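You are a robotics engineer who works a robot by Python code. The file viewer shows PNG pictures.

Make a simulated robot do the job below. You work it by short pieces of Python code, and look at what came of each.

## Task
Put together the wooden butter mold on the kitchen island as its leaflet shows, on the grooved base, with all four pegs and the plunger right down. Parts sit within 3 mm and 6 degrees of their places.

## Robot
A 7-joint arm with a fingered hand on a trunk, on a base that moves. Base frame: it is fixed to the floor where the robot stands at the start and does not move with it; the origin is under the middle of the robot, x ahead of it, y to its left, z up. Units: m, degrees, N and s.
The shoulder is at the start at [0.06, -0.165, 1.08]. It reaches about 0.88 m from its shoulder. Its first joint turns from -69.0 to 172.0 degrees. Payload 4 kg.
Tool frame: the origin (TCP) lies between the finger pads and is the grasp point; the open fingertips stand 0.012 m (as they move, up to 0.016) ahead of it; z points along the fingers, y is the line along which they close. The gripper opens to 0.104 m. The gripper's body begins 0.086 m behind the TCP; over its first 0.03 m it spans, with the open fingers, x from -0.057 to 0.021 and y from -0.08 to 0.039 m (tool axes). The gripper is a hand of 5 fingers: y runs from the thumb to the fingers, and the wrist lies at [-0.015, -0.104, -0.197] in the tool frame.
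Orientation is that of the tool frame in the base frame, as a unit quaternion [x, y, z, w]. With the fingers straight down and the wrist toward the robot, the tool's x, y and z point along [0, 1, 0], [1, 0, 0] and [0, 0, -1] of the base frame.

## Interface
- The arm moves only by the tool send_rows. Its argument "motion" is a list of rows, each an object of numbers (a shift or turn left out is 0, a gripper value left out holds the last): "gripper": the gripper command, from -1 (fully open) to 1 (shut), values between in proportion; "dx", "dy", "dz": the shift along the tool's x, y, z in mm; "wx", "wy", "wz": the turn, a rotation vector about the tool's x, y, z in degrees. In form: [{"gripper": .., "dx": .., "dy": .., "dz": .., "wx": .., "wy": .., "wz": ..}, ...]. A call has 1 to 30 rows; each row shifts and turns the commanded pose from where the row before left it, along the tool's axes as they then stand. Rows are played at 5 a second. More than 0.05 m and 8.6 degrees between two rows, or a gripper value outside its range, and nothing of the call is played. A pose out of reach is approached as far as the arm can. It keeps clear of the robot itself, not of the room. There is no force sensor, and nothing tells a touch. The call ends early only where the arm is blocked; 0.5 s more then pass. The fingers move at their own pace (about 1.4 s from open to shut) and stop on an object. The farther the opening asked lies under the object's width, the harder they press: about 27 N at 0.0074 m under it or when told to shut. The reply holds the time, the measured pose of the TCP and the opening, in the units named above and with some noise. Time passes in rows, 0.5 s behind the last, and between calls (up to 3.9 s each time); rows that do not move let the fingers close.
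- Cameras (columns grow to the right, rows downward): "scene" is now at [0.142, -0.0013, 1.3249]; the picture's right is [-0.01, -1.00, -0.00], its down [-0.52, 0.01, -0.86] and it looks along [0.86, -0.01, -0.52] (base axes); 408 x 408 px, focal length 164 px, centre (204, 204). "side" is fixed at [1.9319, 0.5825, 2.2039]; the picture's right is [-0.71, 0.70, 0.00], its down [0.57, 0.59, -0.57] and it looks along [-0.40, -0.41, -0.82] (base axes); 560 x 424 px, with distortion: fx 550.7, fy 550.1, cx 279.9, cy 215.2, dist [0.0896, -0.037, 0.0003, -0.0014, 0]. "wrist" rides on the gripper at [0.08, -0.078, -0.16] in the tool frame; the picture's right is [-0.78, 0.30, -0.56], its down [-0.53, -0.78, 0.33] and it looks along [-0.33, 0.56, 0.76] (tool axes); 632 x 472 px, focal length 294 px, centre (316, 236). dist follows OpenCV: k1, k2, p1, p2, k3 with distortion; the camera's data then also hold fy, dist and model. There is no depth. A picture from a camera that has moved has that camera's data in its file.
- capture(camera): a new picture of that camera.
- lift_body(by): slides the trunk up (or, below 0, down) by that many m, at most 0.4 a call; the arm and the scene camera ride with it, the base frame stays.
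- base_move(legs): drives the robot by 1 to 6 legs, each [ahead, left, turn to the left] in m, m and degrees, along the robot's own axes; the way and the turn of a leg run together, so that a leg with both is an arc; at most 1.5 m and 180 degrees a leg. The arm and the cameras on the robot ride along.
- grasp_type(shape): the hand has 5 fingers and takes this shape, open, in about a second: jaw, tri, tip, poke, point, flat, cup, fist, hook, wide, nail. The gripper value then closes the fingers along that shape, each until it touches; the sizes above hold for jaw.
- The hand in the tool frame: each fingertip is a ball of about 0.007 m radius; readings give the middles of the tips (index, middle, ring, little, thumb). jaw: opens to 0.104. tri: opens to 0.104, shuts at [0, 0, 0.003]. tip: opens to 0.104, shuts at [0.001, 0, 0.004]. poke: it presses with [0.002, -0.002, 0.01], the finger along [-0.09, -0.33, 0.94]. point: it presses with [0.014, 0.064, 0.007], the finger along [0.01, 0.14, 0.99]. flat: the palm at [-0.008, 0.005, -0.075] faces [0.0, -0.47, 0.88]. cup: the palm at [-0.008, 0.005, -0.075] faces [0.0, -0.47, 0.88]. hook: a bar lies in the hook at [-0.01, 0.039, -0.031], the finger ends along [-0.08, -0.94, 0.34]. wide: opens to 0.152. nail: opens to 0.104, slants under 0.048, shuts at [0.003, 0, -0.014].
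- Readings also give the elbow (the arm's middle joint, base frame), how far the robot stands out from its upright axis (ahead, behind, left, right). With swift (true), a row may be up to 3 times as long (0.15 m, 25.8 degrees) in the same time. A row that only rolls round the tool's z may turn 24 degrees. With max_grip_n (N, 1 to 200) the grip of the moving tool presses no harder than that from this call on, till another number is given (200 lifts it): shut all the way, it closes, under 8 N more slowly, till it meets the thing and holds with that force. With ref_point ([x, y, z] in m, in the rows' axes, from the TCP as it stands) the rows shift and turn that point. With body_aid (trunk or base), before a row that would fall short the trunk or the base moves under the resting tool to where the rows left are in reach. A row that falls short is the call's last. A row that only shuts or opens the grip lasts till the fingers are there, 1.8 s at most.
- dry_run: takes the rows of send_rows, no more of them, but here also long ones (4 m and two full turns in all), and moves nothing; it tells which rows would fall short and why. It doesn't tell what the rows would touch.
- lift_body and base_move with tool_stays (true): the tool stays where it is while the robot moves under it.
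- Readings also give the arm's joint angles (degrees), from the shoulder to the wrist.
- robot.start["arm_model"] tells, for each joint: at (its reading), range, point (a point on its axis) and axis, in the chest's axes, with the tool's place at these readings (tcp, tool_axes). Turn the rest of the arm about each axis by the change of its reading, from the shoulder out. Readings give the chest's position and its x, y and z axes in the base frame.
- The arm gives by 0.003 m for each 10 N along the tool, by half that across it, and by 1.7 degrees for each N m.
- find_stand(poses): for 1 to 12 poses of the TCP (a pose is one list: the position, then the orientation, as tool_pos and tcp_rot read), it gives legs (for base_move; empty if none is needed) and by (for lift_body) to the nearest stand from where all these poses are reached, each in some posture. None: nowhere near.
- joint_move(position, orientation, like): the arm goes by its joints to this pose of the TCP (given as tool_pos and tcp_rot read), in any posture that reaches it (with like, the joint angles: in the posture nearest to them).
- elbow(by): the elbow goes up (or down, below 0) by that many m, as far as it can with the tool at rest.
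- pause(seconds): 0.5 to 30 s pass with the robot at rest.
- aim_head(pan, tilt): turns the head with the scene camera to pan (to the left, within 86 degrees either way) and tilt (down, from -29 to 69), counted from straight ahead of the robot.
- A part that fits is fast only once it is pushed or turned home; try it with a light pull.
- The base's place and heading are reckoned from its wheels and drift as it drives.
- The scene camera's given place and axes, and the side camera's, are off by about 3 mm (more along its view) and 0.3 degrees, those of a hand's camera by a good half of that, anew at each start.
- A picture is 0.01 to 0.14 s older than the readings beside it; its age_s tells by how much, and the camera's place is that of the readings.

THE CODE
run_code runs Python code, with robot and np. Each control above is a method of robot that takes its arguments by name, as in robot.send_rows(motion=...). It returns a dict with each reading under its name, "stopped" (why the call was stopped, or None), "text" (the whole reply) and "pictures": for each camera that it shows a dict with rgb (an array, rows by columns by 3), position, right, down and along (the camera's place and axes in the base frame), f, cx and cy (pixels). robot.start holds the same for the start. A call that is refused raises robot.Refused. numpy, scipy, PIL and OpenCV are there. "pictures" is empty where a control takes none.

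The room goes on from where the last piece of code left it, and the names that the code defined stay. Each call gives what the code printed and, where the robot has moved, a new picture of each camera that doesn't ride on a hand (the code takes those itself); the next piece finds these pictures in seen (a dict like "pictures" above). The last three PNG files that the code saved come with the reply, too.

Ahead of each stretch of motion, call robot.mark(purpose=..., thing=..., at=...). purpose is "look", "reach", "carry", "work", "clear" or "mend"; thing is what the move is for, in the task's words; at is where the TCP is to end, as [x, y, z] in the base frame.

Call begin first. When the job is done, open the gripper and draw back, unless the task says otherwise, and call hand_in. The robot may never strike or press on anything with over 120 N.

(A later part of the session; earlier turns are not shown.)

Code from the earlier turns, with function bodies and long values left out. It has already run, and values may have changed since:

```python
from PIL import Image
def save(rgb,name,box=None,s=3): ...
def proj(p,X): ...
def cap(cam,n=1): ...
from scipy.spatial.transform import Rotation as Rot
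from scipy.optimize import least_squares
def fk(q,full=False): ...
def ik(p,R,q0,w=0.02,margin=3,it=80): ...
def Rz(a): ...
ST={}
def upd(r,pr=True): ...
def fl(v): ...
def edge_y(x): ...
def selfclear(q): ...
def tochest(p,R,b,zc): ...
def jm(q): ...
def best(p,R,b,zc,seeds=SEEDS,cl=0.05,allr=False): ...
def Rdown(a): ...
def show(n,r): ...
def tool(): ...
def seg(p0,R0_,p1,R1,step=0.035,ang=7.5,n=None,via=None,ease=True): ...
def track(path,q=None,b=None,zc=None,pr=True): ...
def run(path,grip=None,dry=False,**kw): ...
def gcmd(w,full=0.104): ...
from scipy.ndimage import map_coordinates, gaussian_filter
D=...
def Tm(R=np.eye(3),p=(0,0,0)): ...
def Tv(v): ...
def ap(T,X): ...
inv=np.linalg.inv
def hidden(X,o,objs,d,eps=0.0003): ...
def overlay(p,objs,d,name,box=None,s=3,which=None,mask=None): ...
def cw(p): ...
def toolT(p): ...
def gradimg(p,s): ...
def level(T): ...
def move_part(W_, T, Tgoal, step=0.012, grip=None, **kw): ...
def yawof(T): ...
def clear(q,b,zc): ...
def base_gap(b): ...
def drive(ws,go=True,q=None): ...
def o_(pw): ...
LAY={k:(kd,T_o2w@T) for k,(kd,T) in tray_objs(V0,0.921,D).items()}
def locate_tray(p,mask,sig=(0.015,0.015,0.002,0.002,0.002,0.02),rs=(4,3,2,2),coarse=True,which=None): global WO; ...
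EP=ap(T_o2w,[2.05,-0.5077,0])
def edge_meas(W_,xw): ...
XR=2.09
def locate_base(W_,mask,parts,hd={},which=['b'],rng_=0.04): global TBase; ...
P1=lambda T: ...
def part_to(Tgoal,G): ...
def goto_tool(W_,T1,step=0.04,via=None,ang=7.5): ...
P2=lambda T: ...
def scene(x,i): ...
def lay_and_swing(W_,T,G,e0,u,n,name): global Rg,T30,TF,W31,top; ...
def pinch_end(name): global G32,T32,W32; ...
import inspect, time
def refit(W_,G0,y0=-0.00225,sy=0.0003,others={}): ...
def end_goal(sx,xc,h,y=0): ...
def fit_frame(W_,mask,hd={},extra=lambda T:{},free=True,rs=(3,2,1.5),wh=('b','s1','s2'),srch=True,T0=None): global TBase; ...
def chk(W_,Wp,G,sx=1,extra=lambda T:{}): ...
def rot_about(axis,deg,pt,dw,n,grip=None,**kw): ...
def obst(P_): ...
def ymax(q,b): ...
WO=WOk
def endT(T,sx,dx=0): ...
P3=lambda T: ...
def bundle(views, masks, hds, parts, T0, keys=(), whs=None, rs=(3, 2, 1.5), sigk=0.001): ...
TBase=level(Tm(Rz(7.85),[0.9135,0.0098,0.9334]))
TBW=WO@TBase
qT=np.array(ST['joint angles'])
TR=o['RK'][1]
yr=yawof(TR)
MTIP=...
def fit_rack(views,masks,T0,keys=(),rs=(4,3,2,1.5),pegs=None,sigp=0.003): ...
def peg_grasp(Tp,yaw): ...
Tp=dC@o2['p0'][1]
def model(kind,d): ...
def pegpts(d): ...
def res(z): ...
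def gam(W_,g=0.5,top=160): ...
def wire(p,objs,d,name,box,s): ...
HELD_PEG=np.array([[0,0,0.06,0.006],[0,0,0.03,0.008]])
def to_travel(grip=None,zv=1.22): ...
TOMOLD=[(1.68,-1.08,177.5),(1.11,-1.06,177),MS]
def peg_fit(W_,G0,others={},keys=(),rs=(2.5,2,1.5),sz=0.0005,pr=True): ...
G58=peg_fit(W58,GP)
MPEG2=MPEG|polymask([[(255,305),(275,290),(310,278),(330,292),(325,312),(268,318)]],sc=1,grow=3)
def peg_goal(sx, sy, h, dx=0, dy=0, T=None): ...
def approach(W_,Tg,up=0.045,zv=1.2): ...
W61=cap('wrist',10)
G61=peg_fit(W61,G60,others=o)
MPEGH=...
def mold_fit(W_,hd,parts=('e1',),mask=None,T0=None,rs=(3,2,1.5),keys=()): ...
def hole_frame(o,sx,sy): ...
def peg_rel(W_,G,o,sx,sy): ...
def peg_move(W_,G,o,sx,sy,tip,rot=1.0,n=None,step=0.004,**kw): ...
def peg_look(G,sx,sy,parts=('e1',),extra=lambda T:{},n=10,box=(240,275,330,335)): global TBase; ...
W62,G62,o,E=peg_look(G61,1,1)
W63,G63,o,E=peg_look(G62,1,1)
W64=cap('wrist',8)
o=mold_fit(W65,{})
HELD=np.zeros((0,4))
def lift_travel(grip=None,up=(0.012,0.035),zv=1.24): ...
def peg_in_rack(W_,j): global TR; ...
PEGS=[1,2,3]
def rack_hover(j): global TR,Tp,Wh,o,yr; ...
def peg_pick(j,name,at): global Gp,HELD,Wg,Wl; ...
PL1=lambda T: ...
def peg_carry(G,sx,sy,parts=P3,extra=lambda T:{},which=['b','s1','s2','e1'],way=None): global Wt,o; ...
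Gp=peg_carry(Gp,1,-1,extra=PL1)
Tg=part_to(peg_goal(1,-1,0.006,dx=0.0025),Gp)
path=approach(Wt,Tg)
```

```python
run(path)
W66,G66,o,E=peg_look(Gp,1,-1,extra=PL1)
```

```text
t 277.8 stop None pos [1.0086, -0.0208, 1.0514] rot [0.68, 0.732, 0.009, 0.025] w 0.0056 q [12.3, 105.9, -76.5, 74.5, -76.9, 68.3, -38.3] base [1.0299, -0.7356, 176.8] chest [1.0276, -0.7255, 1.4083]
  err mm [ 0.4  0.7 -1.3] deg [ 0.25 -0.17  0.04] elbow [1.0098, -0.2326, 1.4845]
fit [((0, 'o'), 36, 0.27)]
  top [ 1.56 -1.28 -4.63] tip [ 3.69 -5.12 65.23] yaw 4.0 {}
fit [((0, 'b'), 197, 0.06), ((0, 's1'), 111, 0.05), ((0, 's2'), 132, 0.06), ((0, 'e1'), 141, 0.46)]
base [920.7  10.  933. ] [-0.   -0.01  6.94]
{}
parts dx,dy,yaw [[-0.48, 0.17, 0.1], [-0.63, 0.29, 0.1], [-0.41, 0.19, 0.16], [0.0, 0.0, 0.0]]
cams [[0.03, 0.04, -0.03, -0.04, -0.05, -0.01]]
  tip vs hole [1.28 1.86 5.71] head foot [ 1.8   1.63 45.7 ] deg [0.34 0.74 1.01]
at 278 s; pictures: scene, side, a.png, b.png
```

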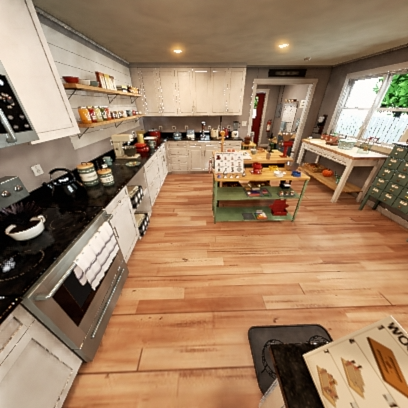

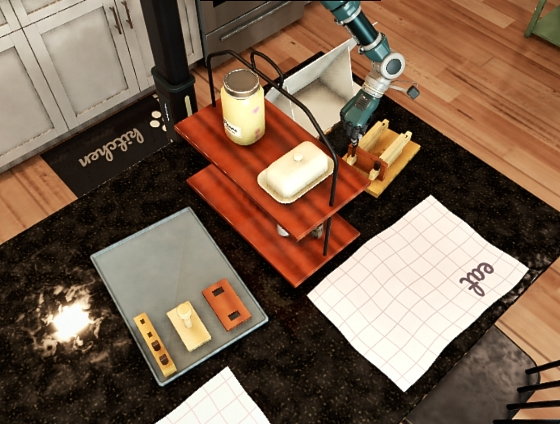

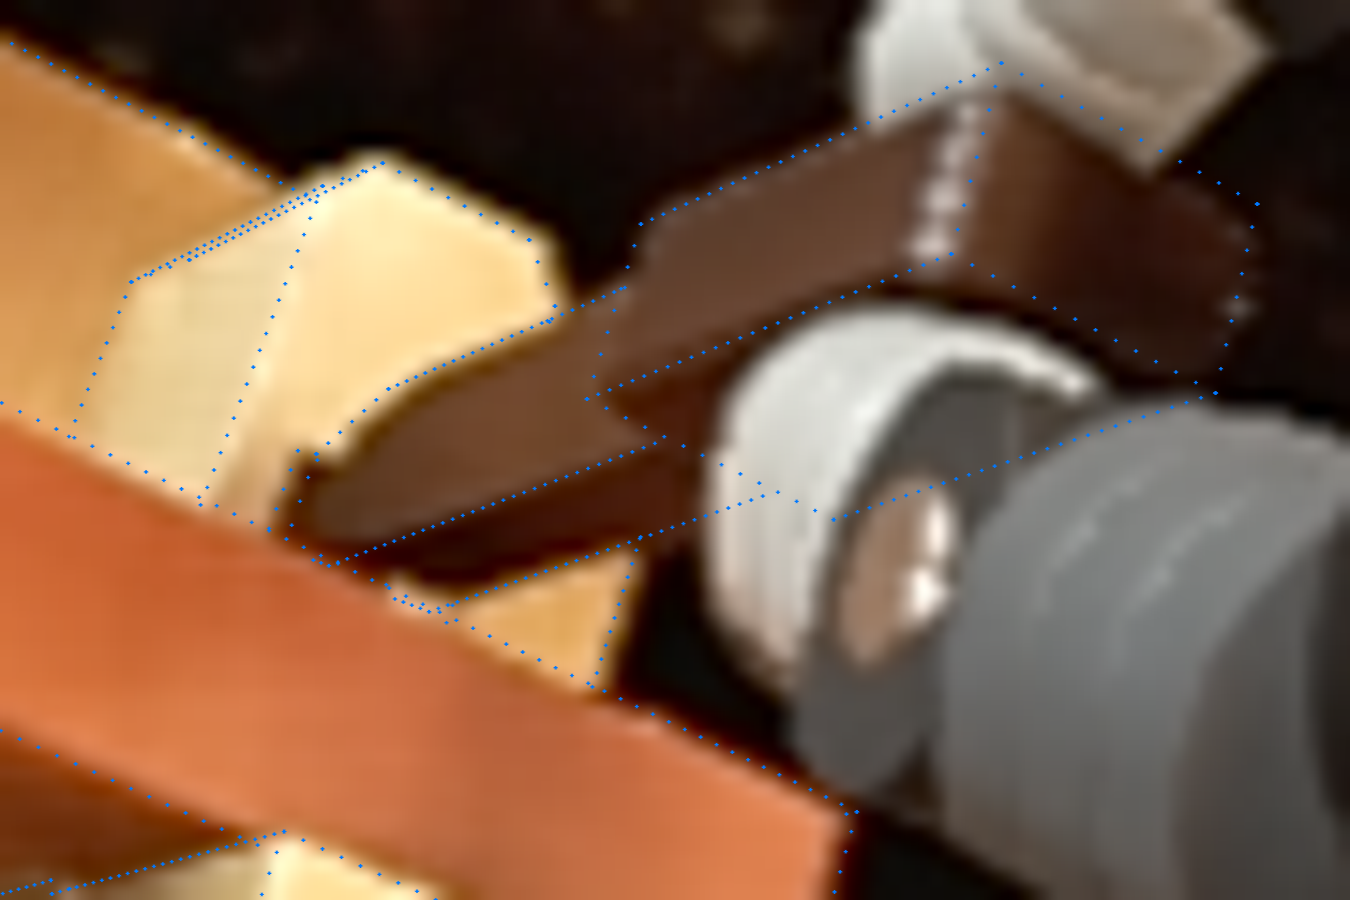

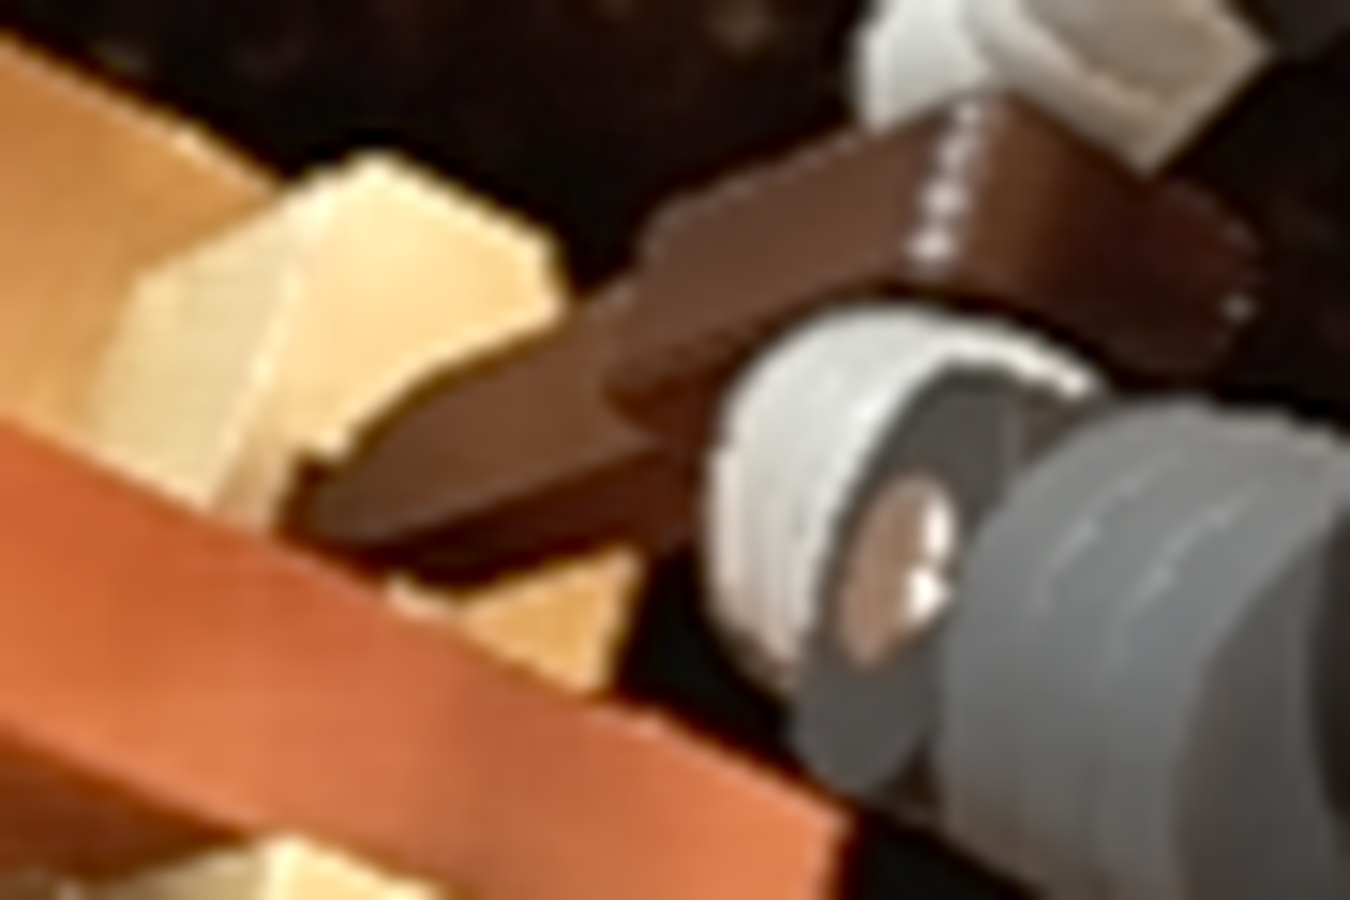

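```python
def peg_pts_fit(W_,G0,pts,ymid,z0=-0.005,org=(240,275),s=15,sz=0.001):
    d=D;a=d['ga']/2;b=d['gb']/2;c=d['sa']/2;e=d['sb']/2;c2=d['ta']/2;e2=d['tb']/2;zz=-d['gh'];z2=zz-d['sl'];z1=z2+d['tc']
    M={'ht':[a-0.0015,b-0.0003,-0.0004],'hb':[-a+0.001,b-0.0003,-0.0004],'tu':[c,e,z1],'tip':[c2,e2,z2],'tl':[-c,-e,z1],'tm':[-c2,e2,z2],'hf':[a,b,zz]}
    X=np.array([M[k] for k in pts]);U=np.array(list(pts.values()))/s+org;p=cw(W_);Tt=toolT(W_);sc=np.array([0.001]*3+[0.03]*3)
    def res(z):
        G=G0@Tv(z*sc);t=ap(G,[0,0,-0.009])
        return np.r_[(proj(p,ap(Tt@G,X))-U).ravel()/0.4,(t[1]-ymid)/0.0006,(G[2,3]-z0)/sz,(t[0]-0.0007)/0.0015,z[5]/2]
    r=least_squares(res,np.zeros(6));G=G0@Tv(r.x*sc)
    print(' res',np.round(r.fun[:-4]*0.4,1),'top',np.round(G[:3,3]*1000,2),'tip',np.round(ap(G,[0,0,-0.07])*1000,2),'yaw',round(np.degrees(G[0,0]),1));return G
Ga=peg_pts_fit(W61,G61,dict(ht=(1000,125),hb=(960,262),tu=(450,380),tip=(385,440),tl=(495,595)),-0.0007)
print('  edge fit tip',np.round(ap(G61,[0,0,-0.07])*1000,2))
Gb=peg_pts_fit(W66,G66,dict(ht=(968,110),hb=(930,248),tu=(415,385),tip=(345,452),tl=(455,600)),-0.0015)
print('  edge fit tip',np.round(ap(G66,[0,0,-0.07])*1000,2))
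peg_rel(W66,Gb,o,1,-1)
o['o']=('peg',toolT(W66)@Gb)
wire(cw(W66),o,D,'a.png',(240,275,330,335),15)
```

```text
res [-0.1 -0.2  0.2  0.   0.1 -0.2 -0.  -0.  -0.   0.1] top [ 0.51 -1.43 -3.89] tip [ 0.07 -2.25 66.11] yaw 5.3
  edge fit tip [ 0.9  -2.94 65.21]
 res [ 0.  -0.1  0.1 -0.  -0.1 -0.1  0.1 -0.3  0.1  0.3] top [ 2.13 -1.73 -3.97] tip [ 1.97 -3.74 66.  ] yaw 4.9
  edge fit tip [ 3.69 -5.12 65.23]
  tip vs hole [2.6  0.05 5.04] head foot [ 2.14  1.17 45.02] deg [-1.62 -0.63  1.89]
at 278 s; pictures: a.png
```

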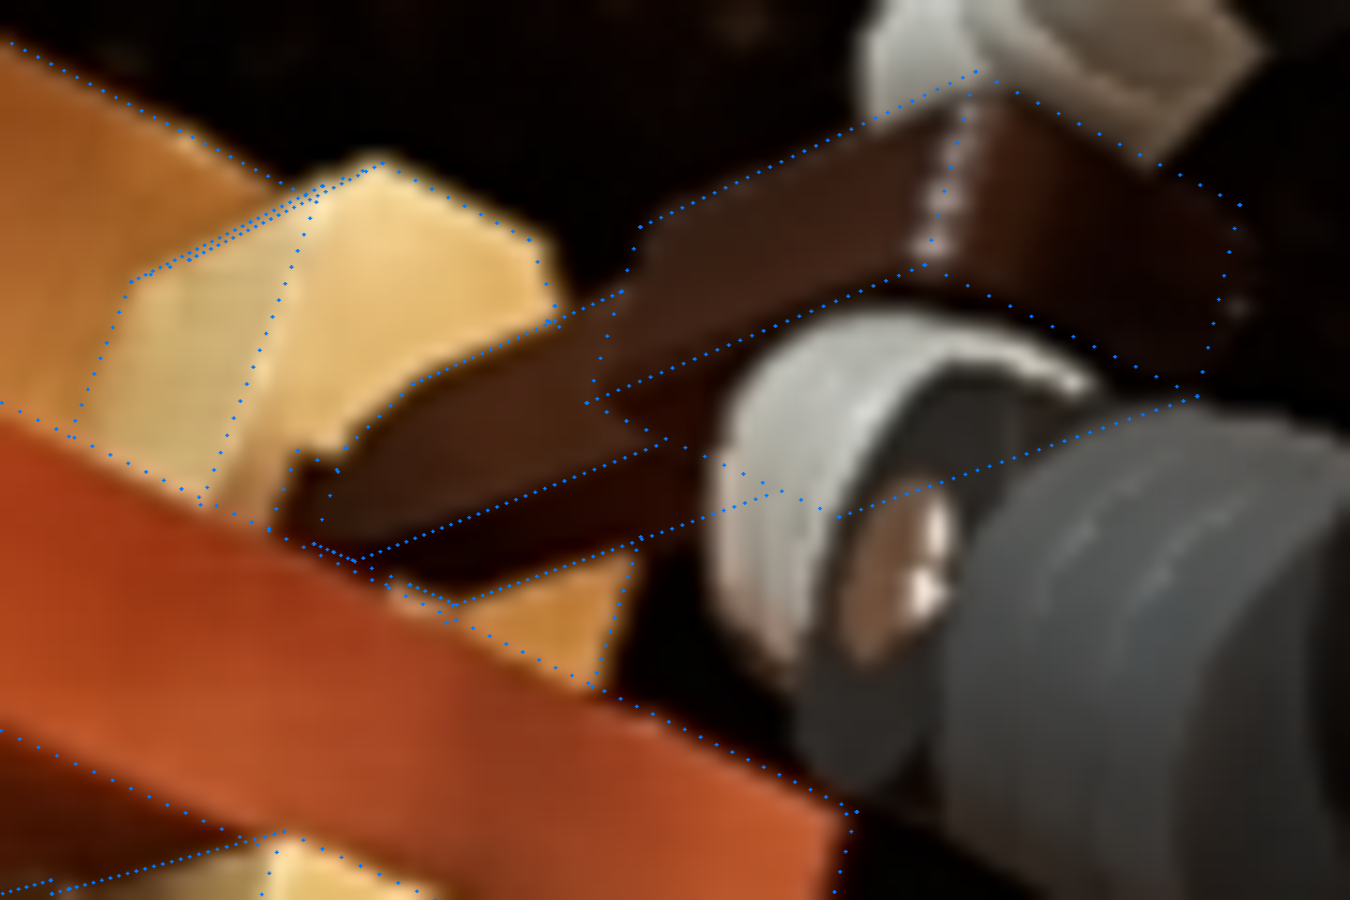

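```python
o66=o
for W_ in (W62,W63,W64):
    oo=mold_fit(W_,{'o':('peg',toolT(W_)@Ga)},T0=Tm(Rz(7.5),[0.9163,0.0093,0.9318]));peg_rel(W_,Ga,oo,1,1)
```

```text
fit [((0, 'b'), 147, 0.07), ((0, 's1'), 60, 0.26), ((0, 's2'), 42, 0.05), ((0, 'e1'), 53, 0.35)]
base [915.4  10.4 935.9] [-0.01 -0.01  7.37]
{}
parts dx,dy,yaw [[-0.13, 4.42, -3.6], [-0.38, 0.39, -0.12], [-0.08, -2.3, -0.24], [0.0, 0.0, 0.0]]
cams [[0.0, 0.02, 0.08, -0.01, -0.14, 0.01]]
  tip vs hole [ 1.34 -3.82 -1.96] head foot [ 0.78 -3.09 38.03] deg [-1.08 -0.75  5.72]
fit [((0, 'b'), 133, 0.06), ((0, 's1'), 136, 0.11), ((0, 's2'), 29, 0.08), ((0, 'e1'), 53, 0.31)]
base [915.9  10.6 936.1] [-0.01 -0.01  7.26]
{}
parts dx,dy,yaw [[-0.56, -1.4, -0.15], [0.0, -0.14, -0.05], [-0.22, -2.38, -0.21], [-0.0, -0.0, 0.0]]
cams [[-0.0, 0.04, 0.07, -0.01, -0.03, -0.0]]
  tip vs hole [ 1.93 -1.67 -8.21] head foot [ 1.42 -0.79 31.77] deg [-1.26 -0.71  2.32]
fit [((0, 'b'), 179, 0.08), ((0, 's1'), 30, 0.24), ((0, 'e1'), 50, 0.37)]
base [916.9   9.7 933.5] [ 0.01 -0.01  7.18]
{}
parts dx,dy,yaw [[-3.16, 0.17, -0.27], [-0.0, -0.0, -0.0], [-0.58, -2.93, -0.19], [0.0, -0.0, -0.0]]
cams [[-0.02, 0.04, 0.03, -0.06, -0.0, -0.06]]
  tip vs hole [  3.3   -3.74 -29.44] head foot [ 2.75 -2.88 10.54] deg [-1.25 -0.76  2.45]
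at 278 s; pictures: none, as the robot has not moved
```

```python
_model2=model
def model(kind,d):
    if kind!='ttop': return _model2(kind,d)
    # top of a tenon, origin in the hole's middle, +x toward the tip
    hm=(d['h0']+d['h1'])/2;e=d['TL']-hm;t=d['T']/2;c=d['ch'];h=(d['h1']-d['h0'])/2;w=d['hw']/2
    pl=[(-0.006,-t),(e-c,-t),(e,-t+c),(e,t-c),(e-c,t),(-0.006,t)]
    E=[([*pl[i],0],[*pl[i+1],0]) for i in range(5)];q=[(-h,-w),(h,-w),(h,w),(-h,w)];E+=[([*q[i],0],[*q[(i+1)%4],0]) for i in range(4)]
    return np.array(E,float),np.array([([0,0,-0.002],[0.001,0.001,-0.001])],float)
ZB=0.9330
def hole_local(W_,G,sx,sy,Tb=None,extra=lambda T:{},parts=P3,z=None,rng_=0.004):
    Tb=level(TBase if Tb is None else Tb);Tb[2,3]=ZB if z is None else z;p=cw(W_);H0=Tb@Tm(Rz(0 if sx>0 else 180),[sx*0.0809,sy*0.04,0.048])
    oc={k:v for k,v in parts(Tb).items() if k[0]=='e'};oc.update(extra(Tb))
    if G is not None: oc['o']=('peg',toolT(W_)@G)
    E=model('ttop',D)[0];ts=np.linspace(0.15,0.85,8)[:,None];X=np.vstack([a+(b-a)*ts for a,b in E]);dv=np.repeat((E[:,1]-E[:,0])/np.linalg.norm(E[:,1]-E[:,0],axis=1)[:,None],8,0)
    wt=np.repeat(np.linalg.norm(E[:,1]-E[:,0],axis=1)/0.01,8);gx,gy=gradimg(p,0.6);bst=[]
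    def sc(dx,dy,ok):
        H=H0@Tm(p=[dx,dy,0]);u=proj(p,ap(H,X[ok]));tg=proj(p,ap(H,X[ok]+dv[ok]*0.001))-u;tg/=np.linalg.norm(tg,axis=1)[:,None];cc=[u[:,1]-0.5,u[:,0]-0.5]
        g=np.stack([-map_coordinates(gx[...,c],cc,order=1)*tg[:,1]+map_coordinates(gy[...,c],cc,order=1)*tg[:,0] for c in range(3)],1);v=np.linalg.norm(g,axis=1);return (wt[ok]*v/(v+80)).sum()
    c=np.zeros(2)
    for r,st in((rng_,0.0005),(0.0008,0.0001)):
        Xw=ap(H0@Tm(p=[*c,0]),X);u=proj(p,Xw).astype(int);ok=~hidden(Xw,p['position'],list(oc.values()),D)&~MPEGH[u[:,1],u[:,0]]
        c=np.array(max(((sc(c[0]+dx,c[1]+dy,ok),c[0]+dx,c[1]+dy) for dx in np.arange(-r,r*1.01,st) for dy in np.arange(-r,r*1.01,st)))[1:])
    H=H0@Tm(p=[*c,0]);oc['t']=('ttop',H);H=H@Tm(Rz(0 if sx>0 else 180))
    if G is not None:
        E_=inv(H)@toolT(W_)@G;print('  shift',np.round(c*1000,1),'tip vs hole',np.round(ap(E_,[0,0,-0.07])*1000,2),'head foot',np.round(ap(E_,[0,0,-0.03])*1000,2),'deg',np.round(np.degrees(Rot.from_matrix(E_[:3,:3]).as_rotvec()),2))
    return H,oc
ims=[]
for W_ in (W61,W62,W63,W64):
    H,oc=hole_local(W_,Ga,1,1,Tb=Tm(Rz(7.5),[0.9163,0.0093,0.933]));ims.append(wire(cw(W_),{k:oc[k] for k in 'to'},D,None,(240,270,310,320),10))
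TBase=level(o66['b'][1])
H,oc=hole_local(W66,Gb,1,-1);ims[0]=wire(cw(W66),{k:oc[k] for k in 'to'},D,None,(240,270,310,320),10)
Image.fromarray(np.vstack([np.hstack(ims[:2]),np.hstack(ims[2:])])).save('a.png')
```

```text
shift [ 1.3 -1. ] tip vs hole [ 2.98 -0.52  6.84] head foot [ 2.13  0.66 46.82] deg [-1.73 -1.15  4.54]
  shift [ 0.8 -2. ] tip vs hole [-0.46 -1.97  1.3 ] head foot [-1.03 -1.11 41.29] deg [-1.24 -0.79  1.95]
  shift [ 1.3 -3. ] tip vs hole [ 0.02  0.71 -4.99] head foot [-0.5  1.6 35. ] deg [-1.3  -0.73  1.92]
  shift [ 1.1 -2.2] tip vs hole [  0.19  -1.75 -28.9 ] head foot [-0.41 -0.93 11.09] deg [-1.19 -0.84  1.85]
  shift [-0.4  0.7] tip vs hole [ 2.3  -0.19  5.12] head foot [ 1.78  0.96 45.1 ] deg [-1.65 -0.71  1.99]
at 278 s; pictures: a.png
```

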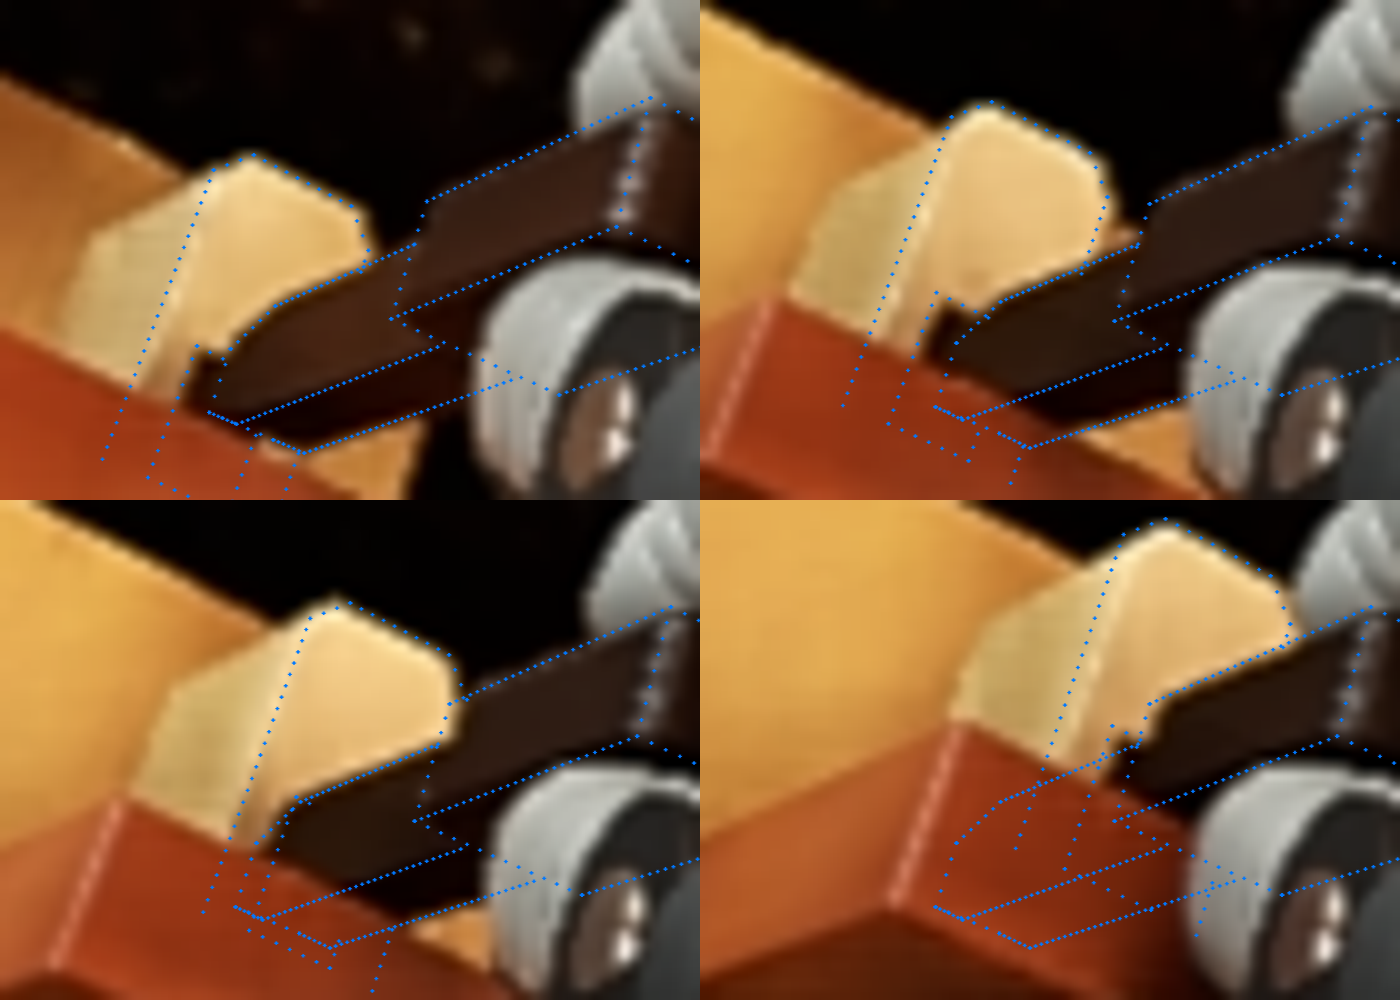

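```python
def peg_to(W_,G,H,tip,rot=1.0,step=0.004,**kw):
    T=toolT(W_)@G;E=inv(H)@T;rv=Rot.from_matrix(E[:3,:3]).as_rotvec()*(1-np.array(rot));Rg=Rot.from_rotvec(rv).as_matrix()
    return move_part(W_,T,H@Tm(Rg,np.array(tip)+Rg[:,2]*0.07),step=step,**kw)
def peg_see(G,sx,sy,Wp,parts=P3,extra=lambda T:{},box=(240,270,330,335)):
    W_=cap('wrist',8);H,oc=hole_local(W_,G,sx,sy,parts=parts,extra=extra)
    wire(cw(W_),{k:oc[k] for k in 'to'},D,'a.png',box,14)
    save(np.clip(128+3*(W_['rgb']-Wp['rgb']),0,255),'b.png',box,8);return W_,H
peg_to(W66,Gb,H,[0.0001,0,0.0015],rot=[0.8,0.8,0.8])
W67,H=peg_see(Gb,1,-1,W66)
```

```text
t 278.5 stop None pos [1.0064, -0.0216, 1.0494] rot [0.693, 0.721, 0.012, 0.013] w 0.0056 q [12.3, 105.7, -76.7, 74.7, -76.4, 67.6, -35.9] base [1.0299, -0.7356, 176.8] chest [1.0276, -0.7255, 1.4083]
  err mm [-0.8  0.7  1.7] deg [-0.01  0.03 -0.34] elbow [1.011, -0.2326, 1.4814]
  shift [ 0.1 -0.5] tip vs hole [-0.21  0.51  2.11] head foot [-0.44  0.79 42.1 ] deg [-0.41 -0.32  0.14]
at 278 s; pictures: scene, side, a.png, b.png
```

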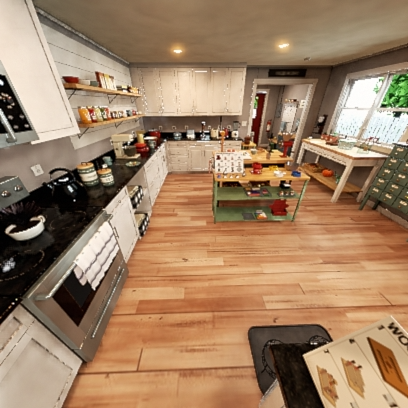

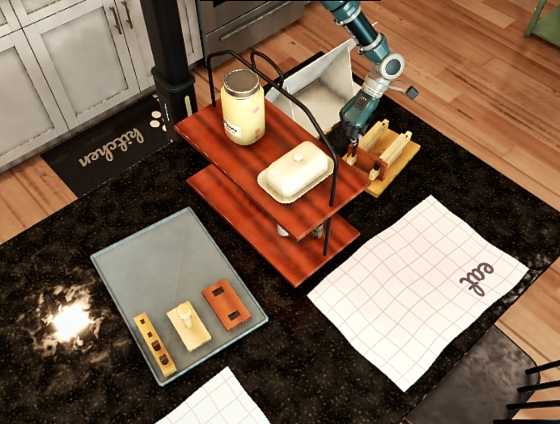

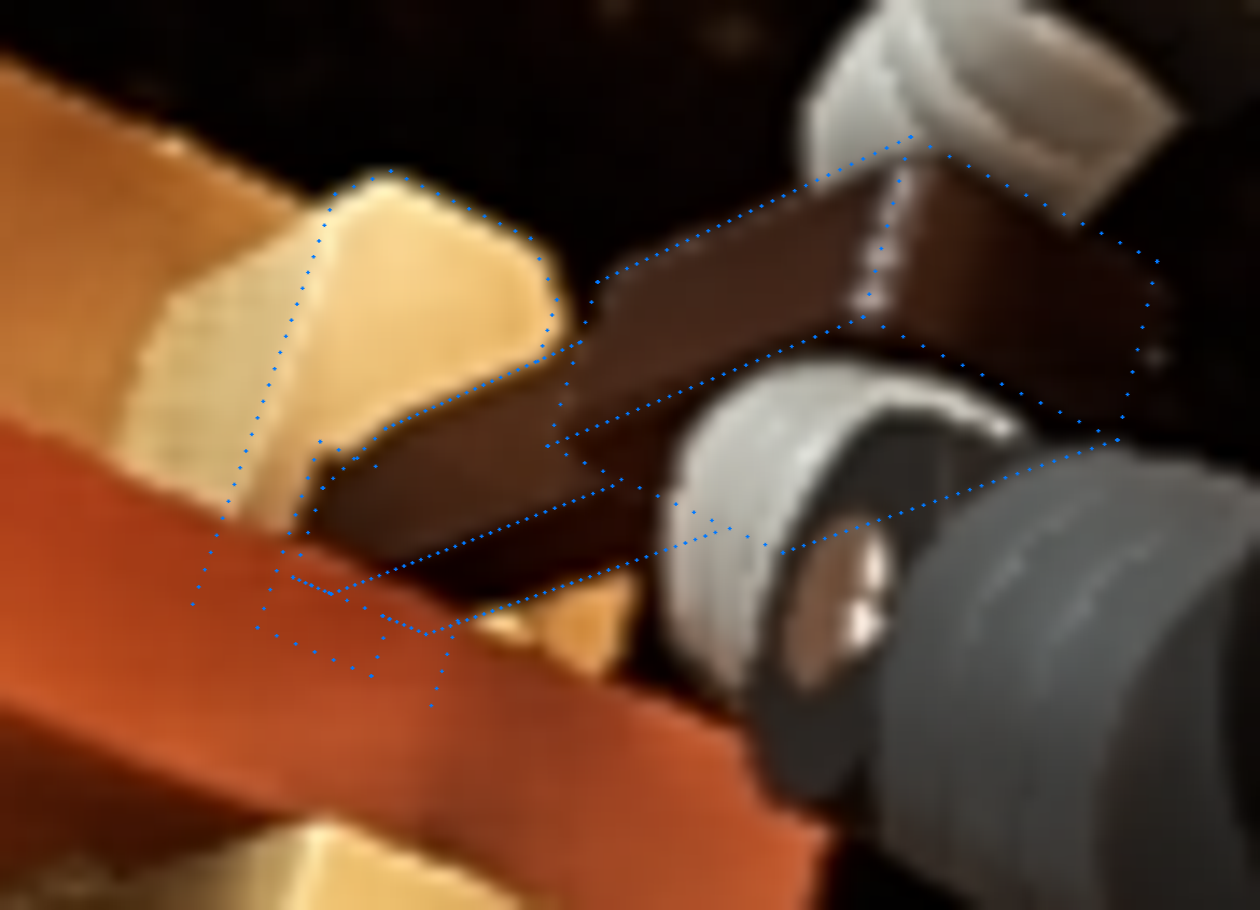

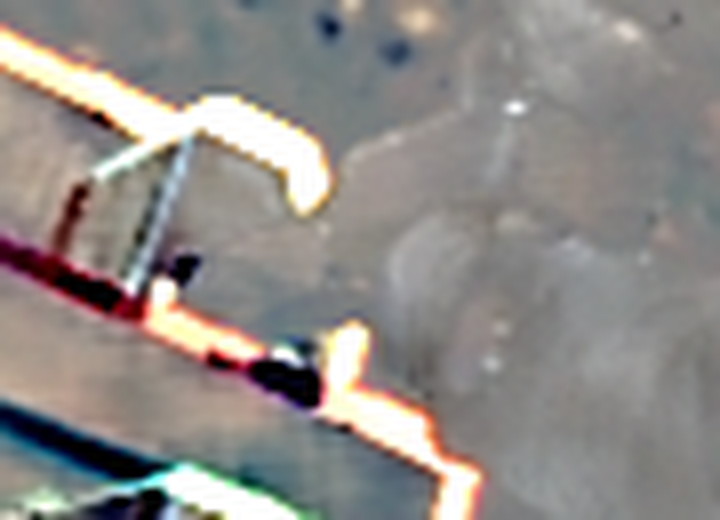

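```python
robot.mark(purpose='work',thing='second peg, into its hole',at=fl(tool()[0]+[0,0,-0.030]))
Lb=Rz(yawof(TBase));p,R=tool();d0=Lb@[0.0002,-0.0006,0]
run([(p+d0+[0,0,-0.0007],R),(p+d0+[0,0,-0.003],R),(p+d0+[0,0,-0.007],R)])
W68,H=peg_see(Gb,1,-1,W67);print(ST['fingertips'])
```

```text
t 279.5 stop None pos [1.0063, -0.0215, 1.042] rot [0.692, 0.722, 0.011, 0.012] w 0.0056 q [12.1, 104.9, -76.8, 74.5, -76.7, 67.2, -35.5] base [1.0299, -0.7356, 176.8] chest [1.0275, -0.7253, 1.4083]
  err mm [-0.4  0.7 -0.4] deg [-0.01  0.16  0.16] elbow [1.0054, -0.2343, 1.4763]
  shift [-0.8 -1.5] tip vs hole [ 0.24 -0.63 -6.16] head foot [ 0.02 -0.28 33.84] deg [-0.5  -0.32  0.12]
[[0.002, 0.0086, 0.0038], [-0.0075, -0.0017, -0.0588], [-0.0244, -0.004, -0.0661], [-0.037, -0.0061, -0.0712], [0.0014, -0.0121, 0.0031]]
at 279 s; pictures: scene, side, a.png, b.png
```

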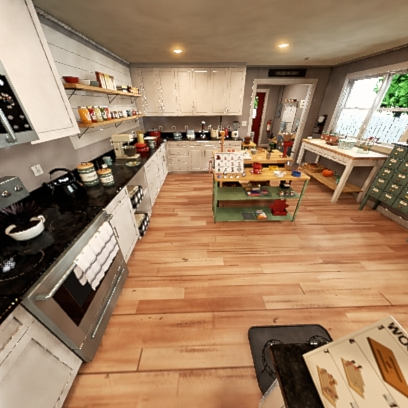

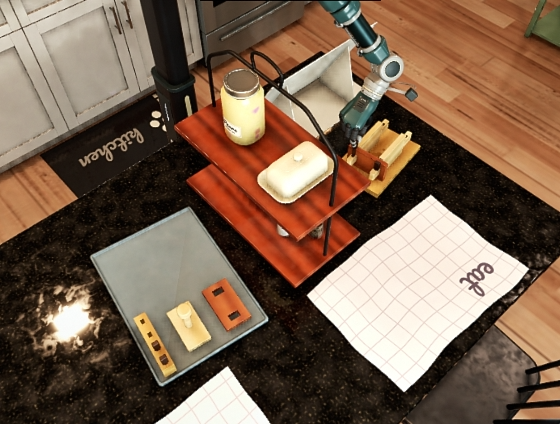

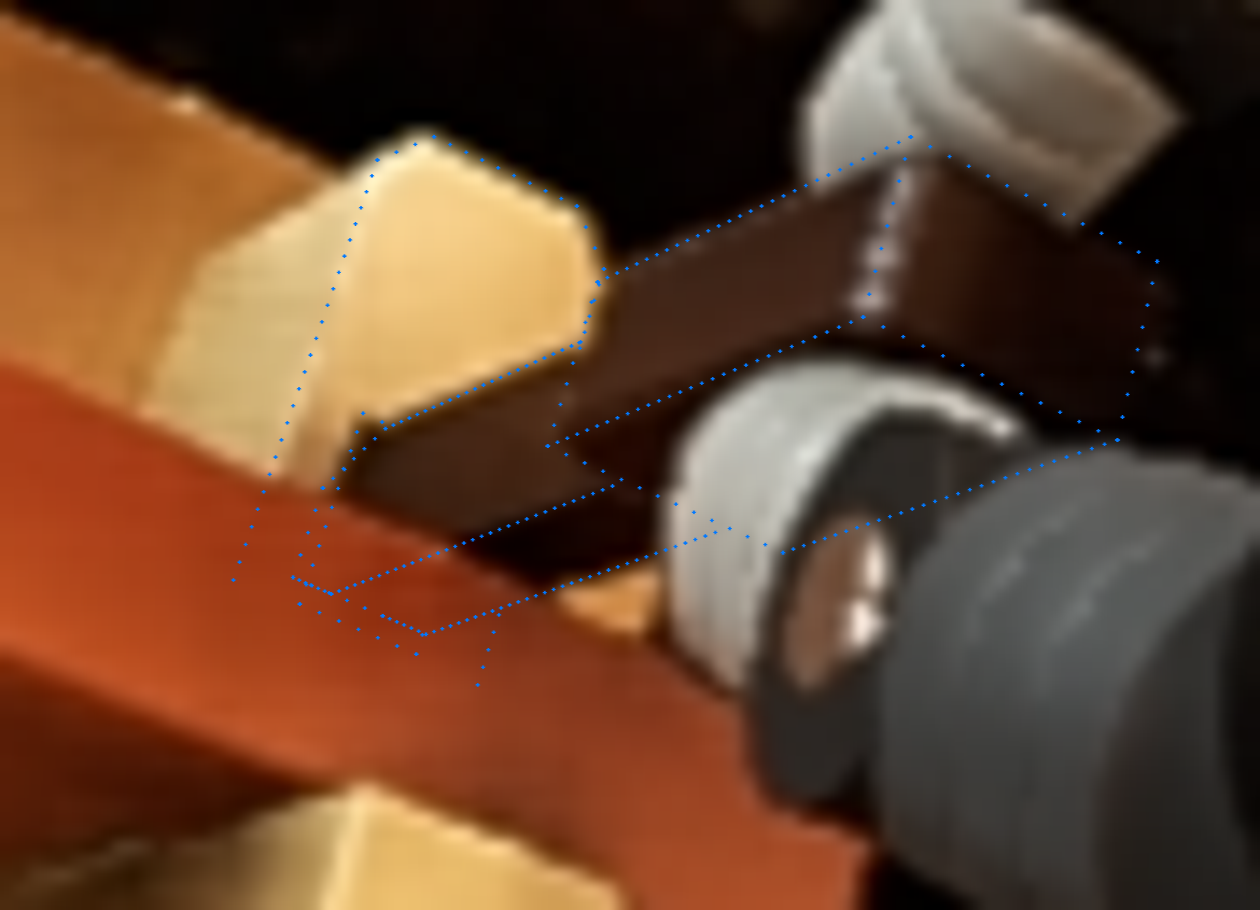

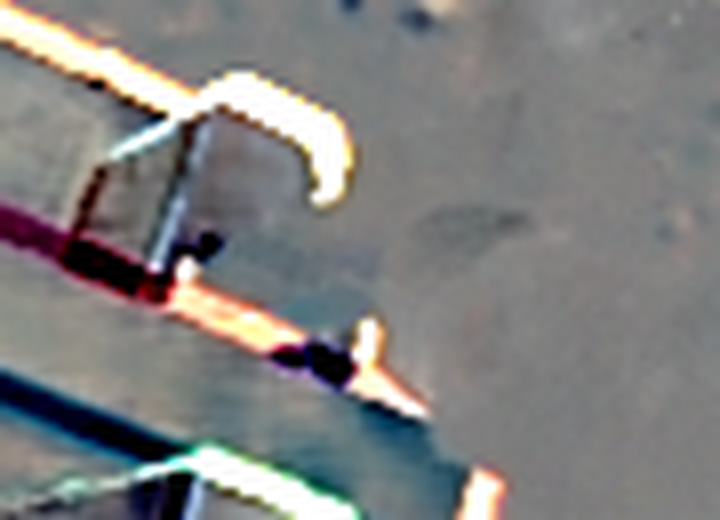

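```python
def peg_finish(sx,sy,down,dxy=(0,0),parts=('e1',),extra=lambda T:{},name='peg'):
    p,R=tool();d0=Lb@[*dxy,0]
    path=[(p+d0*min(1,(i+1)/2)+[0,0,-down*f],R) for i,f in enumerate((0.17,0.43,0.69,0.9,1.0))]
    r=run(path);p,R=tool();print(ST['fingertips'])
    if abs(p[2]-path[-1][0][2])>0.003: print('held up?');return
    robot.mark(purpose='clear',thing=name,at=fl(p+[0,0,0.035]))
    run([(p,R),(p+[0,0,0.001],R),(p+[0,0,0.006],R),(p+[0,0,0.02],R),(p+[0,0,0.035],R)],grip=gcmd(0.018))
    W_=cap('wrist',8);H,oc=hole_local(W_,None,sx,sy,extra=lambda T:dict(extra(T),g=('peg',peg_goal(sx,sy,-0.04,T=T))),parts=(P3 if len(parts)==1 else P4))
    oo={k:v for k,v in oc.items() if k in('t','e1','e2')};oo['g']=('peg',H@Tm(p=[0,0,0.03]))
    wire(cw(gam(W_,0.7)),oo,D,'a.png',(225,265,335,345),12);save(gam(W_,0.7)['rgb'].clip(0,255),'b.png',(100,180,380,420),4.5);return W_
W69=peg_finish(1,-1,0.0218,(0,0.0003),extra=PL1,name='second peg')
HELD=np.zeros((0,4))
```

```text
t 280.9 stop None pos [1.0078, -0.0223, 1.0209] rot [0.692, 0.722, 0.011, 0.012] w 0.0056 q [11.5, 101.8, -77.1, 72.1, -77.1, 66.0, -35.0] base [1.0299, -0.7356, 176.8] chest [1.0275, -0.7254, 1.4083]
  err mm [ 1.5 -1.1  0.7] deg [0. 0. 0.] elbow [1.0028, -0.2281, 1.4589]
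[[0.002, 0.0086, 0.0038], [-0.0075, -0.0017, -0.0588], [-0.0244, -0.004, -0.0661], [-0.037, -0.0061, -0.0712], [0.0014, -0.0121, 0.0031]]
t 283.3 stop None pos [1.0061, -0.0225, 1.053] rot [0.692, 0.722, 0.011, 0.012] w 0.0147 q [11.8, 106.5, -76.3, 75.3, -76.1, 67.7, -36.1] base [1.0299, -0.7356, 176.8] chest [1.0275, -0.7254, 1.4083]
  err mm [-1.7 -0.2 -2.9] deg [0. 0. 0.] elbow [1.0093, -0.2346, 1.4865]
at 283 s; pictures: scene, side, a.png, b.png
```

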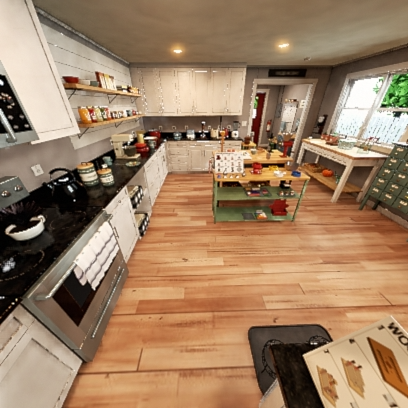

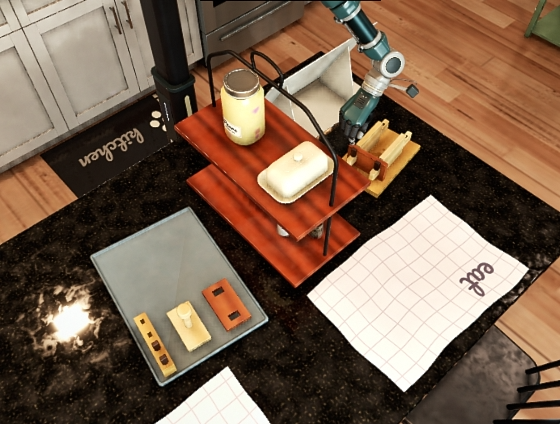

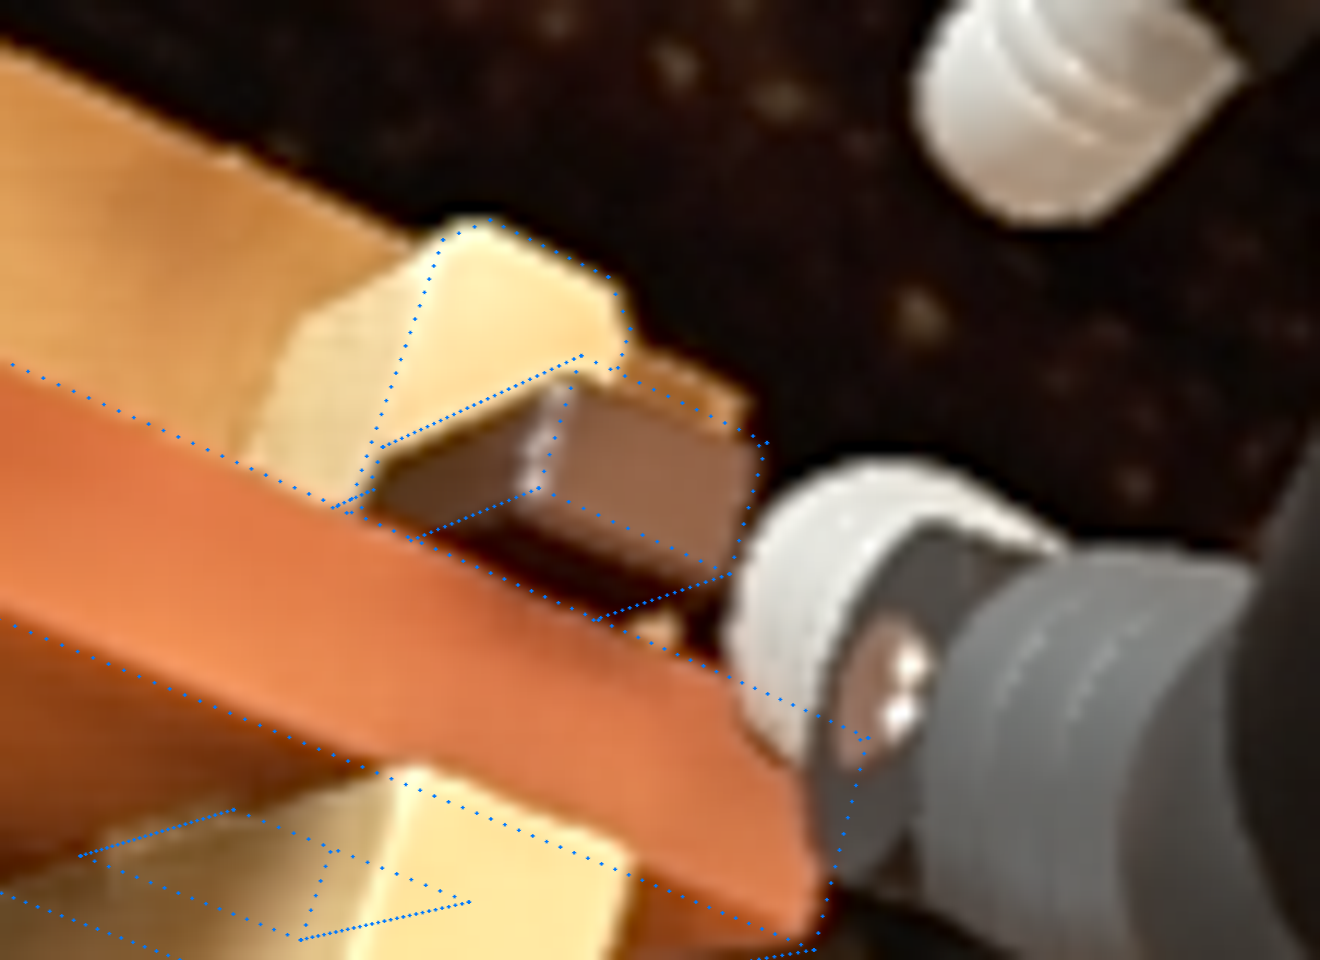

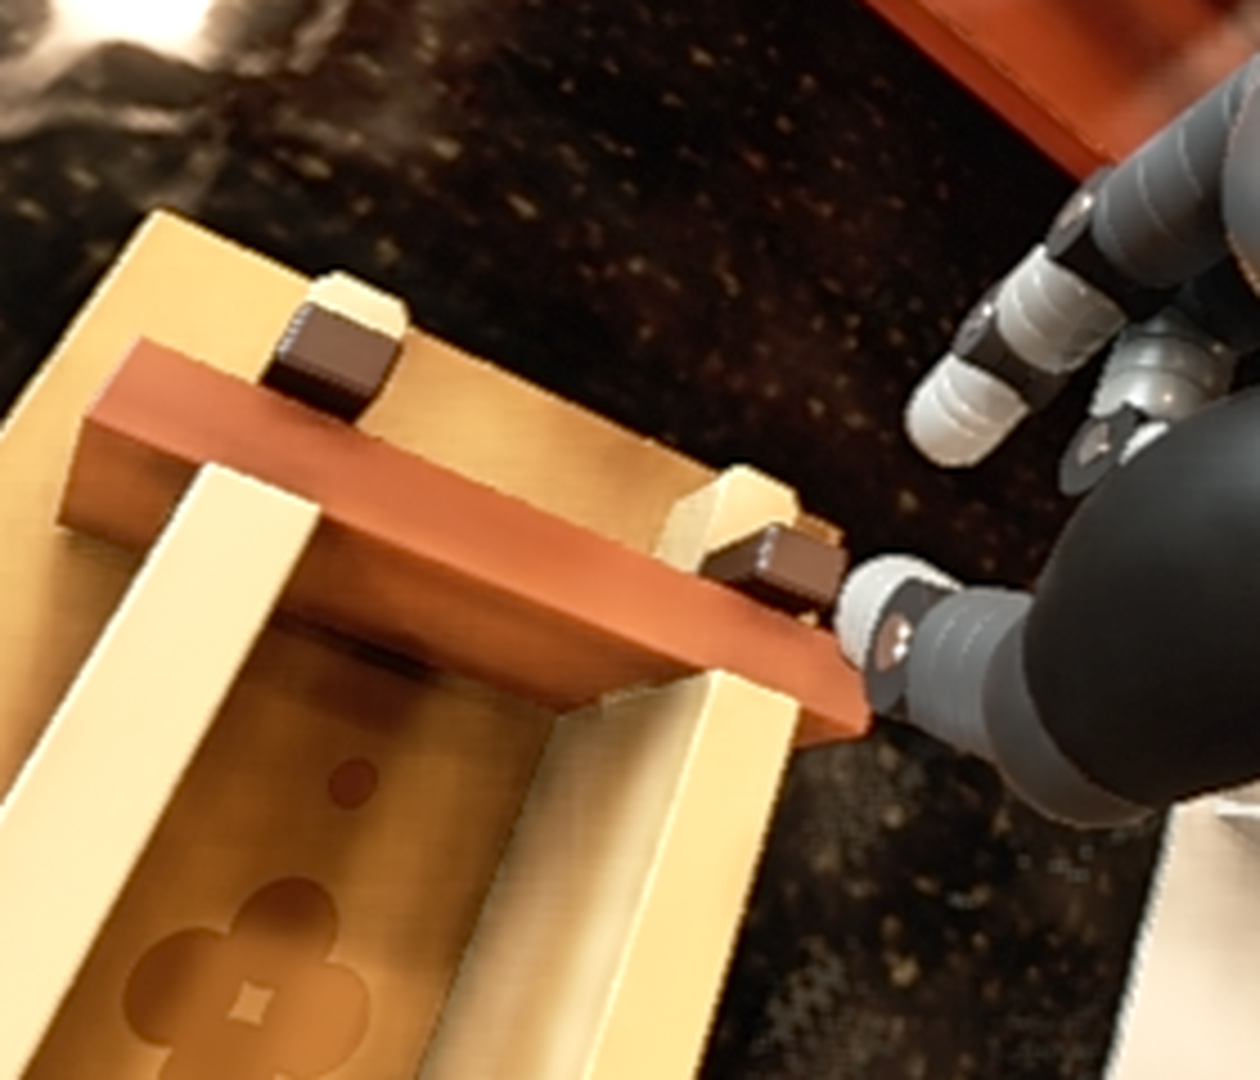

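```python
WOk=WO.copy();WO=np.eye(4);HELD=np.zeros((0,4));IGN={'counter','low'}
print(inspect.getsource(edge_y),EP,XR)
cE2=ap(LAY['E2'][1],[0,0,0.035]);print(cE2,LAY['E2'][1][:3,2])
def trk(path,q,b,zc,name=''):
    qs=[];es=[];cs=[]
    for p,R in path:
        q,e=ik(*tochest(p,R,b,zc),q);qs.append(q);es.append(e);cs.append(clear(q,b,zc))
    qs=np.array(qs);i=int(np.argmin([c[0] for c in cs]))
    print('  %-6s n %2d err %.4f clear %.3f %s self %.3f jm %d maxstep %d'%(name,len(path),max(es),cs[i][0],cs[i][1:],min(selfclear(q) for q in qs),min(jm(q) for q in qs),np.abs(np.diff(qs,axis=0)).max() if len(qs)>1 else 0),np.round(qs[-1]).astype(int));return qs[-1]
for b,zc in (([1.76,-0.74,178],1.27),([1.84,-0.74,178],1.27),([1.90,-0.74,178],1.22)):
    print(b,zc,round(base_gap(b),3))
    p,R=fk(qT);p=Rz(b[2])@p+[b[0],b[1],zc];R=Rz(b[2])@R
    pg=cE2+[-0.002,-0.010,0];pg[2]=0.9325
    for yw in(169.5,-10.5):
        q=trk(seg(p,R,pg+[0,0,0.09],Rdown(yw),step=0.04)+seg(pg+[0,0,0.09],Rdown(yw),pg,Rdown(yw),n=4),qT,b,zc,'pick%d'%yw)
        show('    best',best(pg,Rdown(yw),b,zc,cl=0.04))
WO=WOk;IGN=set()
```

```text
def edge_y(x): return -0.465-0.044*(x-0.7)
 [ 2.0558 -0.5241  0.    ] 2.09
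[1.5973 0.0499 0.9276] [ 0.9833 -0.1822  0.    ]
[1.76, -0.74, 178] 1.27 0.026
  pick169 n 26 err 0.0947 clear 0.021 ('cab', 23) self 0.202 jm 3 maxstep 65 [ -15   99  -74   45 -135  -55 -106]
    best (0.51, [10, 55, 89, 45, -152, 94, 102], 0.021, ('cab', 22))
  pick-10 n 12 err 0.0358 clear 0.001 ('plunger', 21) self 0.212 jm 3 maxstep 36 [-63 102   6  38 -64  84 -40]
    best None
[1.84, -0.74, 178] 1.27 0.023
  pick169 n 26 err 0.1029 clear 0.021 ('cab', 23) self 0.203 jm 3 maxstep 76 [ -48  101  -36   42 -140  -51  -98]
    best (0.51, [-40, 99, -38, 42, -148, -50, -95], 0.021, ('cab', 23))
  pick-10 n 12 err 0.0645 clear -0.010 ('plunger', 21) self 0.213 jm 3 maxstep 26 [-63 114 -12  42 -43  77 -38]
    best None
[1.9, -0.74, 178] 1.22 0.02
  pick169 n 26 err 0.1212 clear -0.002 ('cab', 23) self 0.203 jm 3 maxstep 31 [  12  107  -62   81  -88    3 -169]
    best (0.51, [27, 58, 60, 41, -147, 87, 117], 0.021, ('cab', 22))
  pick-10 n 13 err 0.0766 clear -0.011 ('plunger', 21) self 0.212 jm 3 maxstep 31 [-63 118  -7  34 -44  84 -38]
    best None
at 283 s; pictures: none, as the robot has not moved
```

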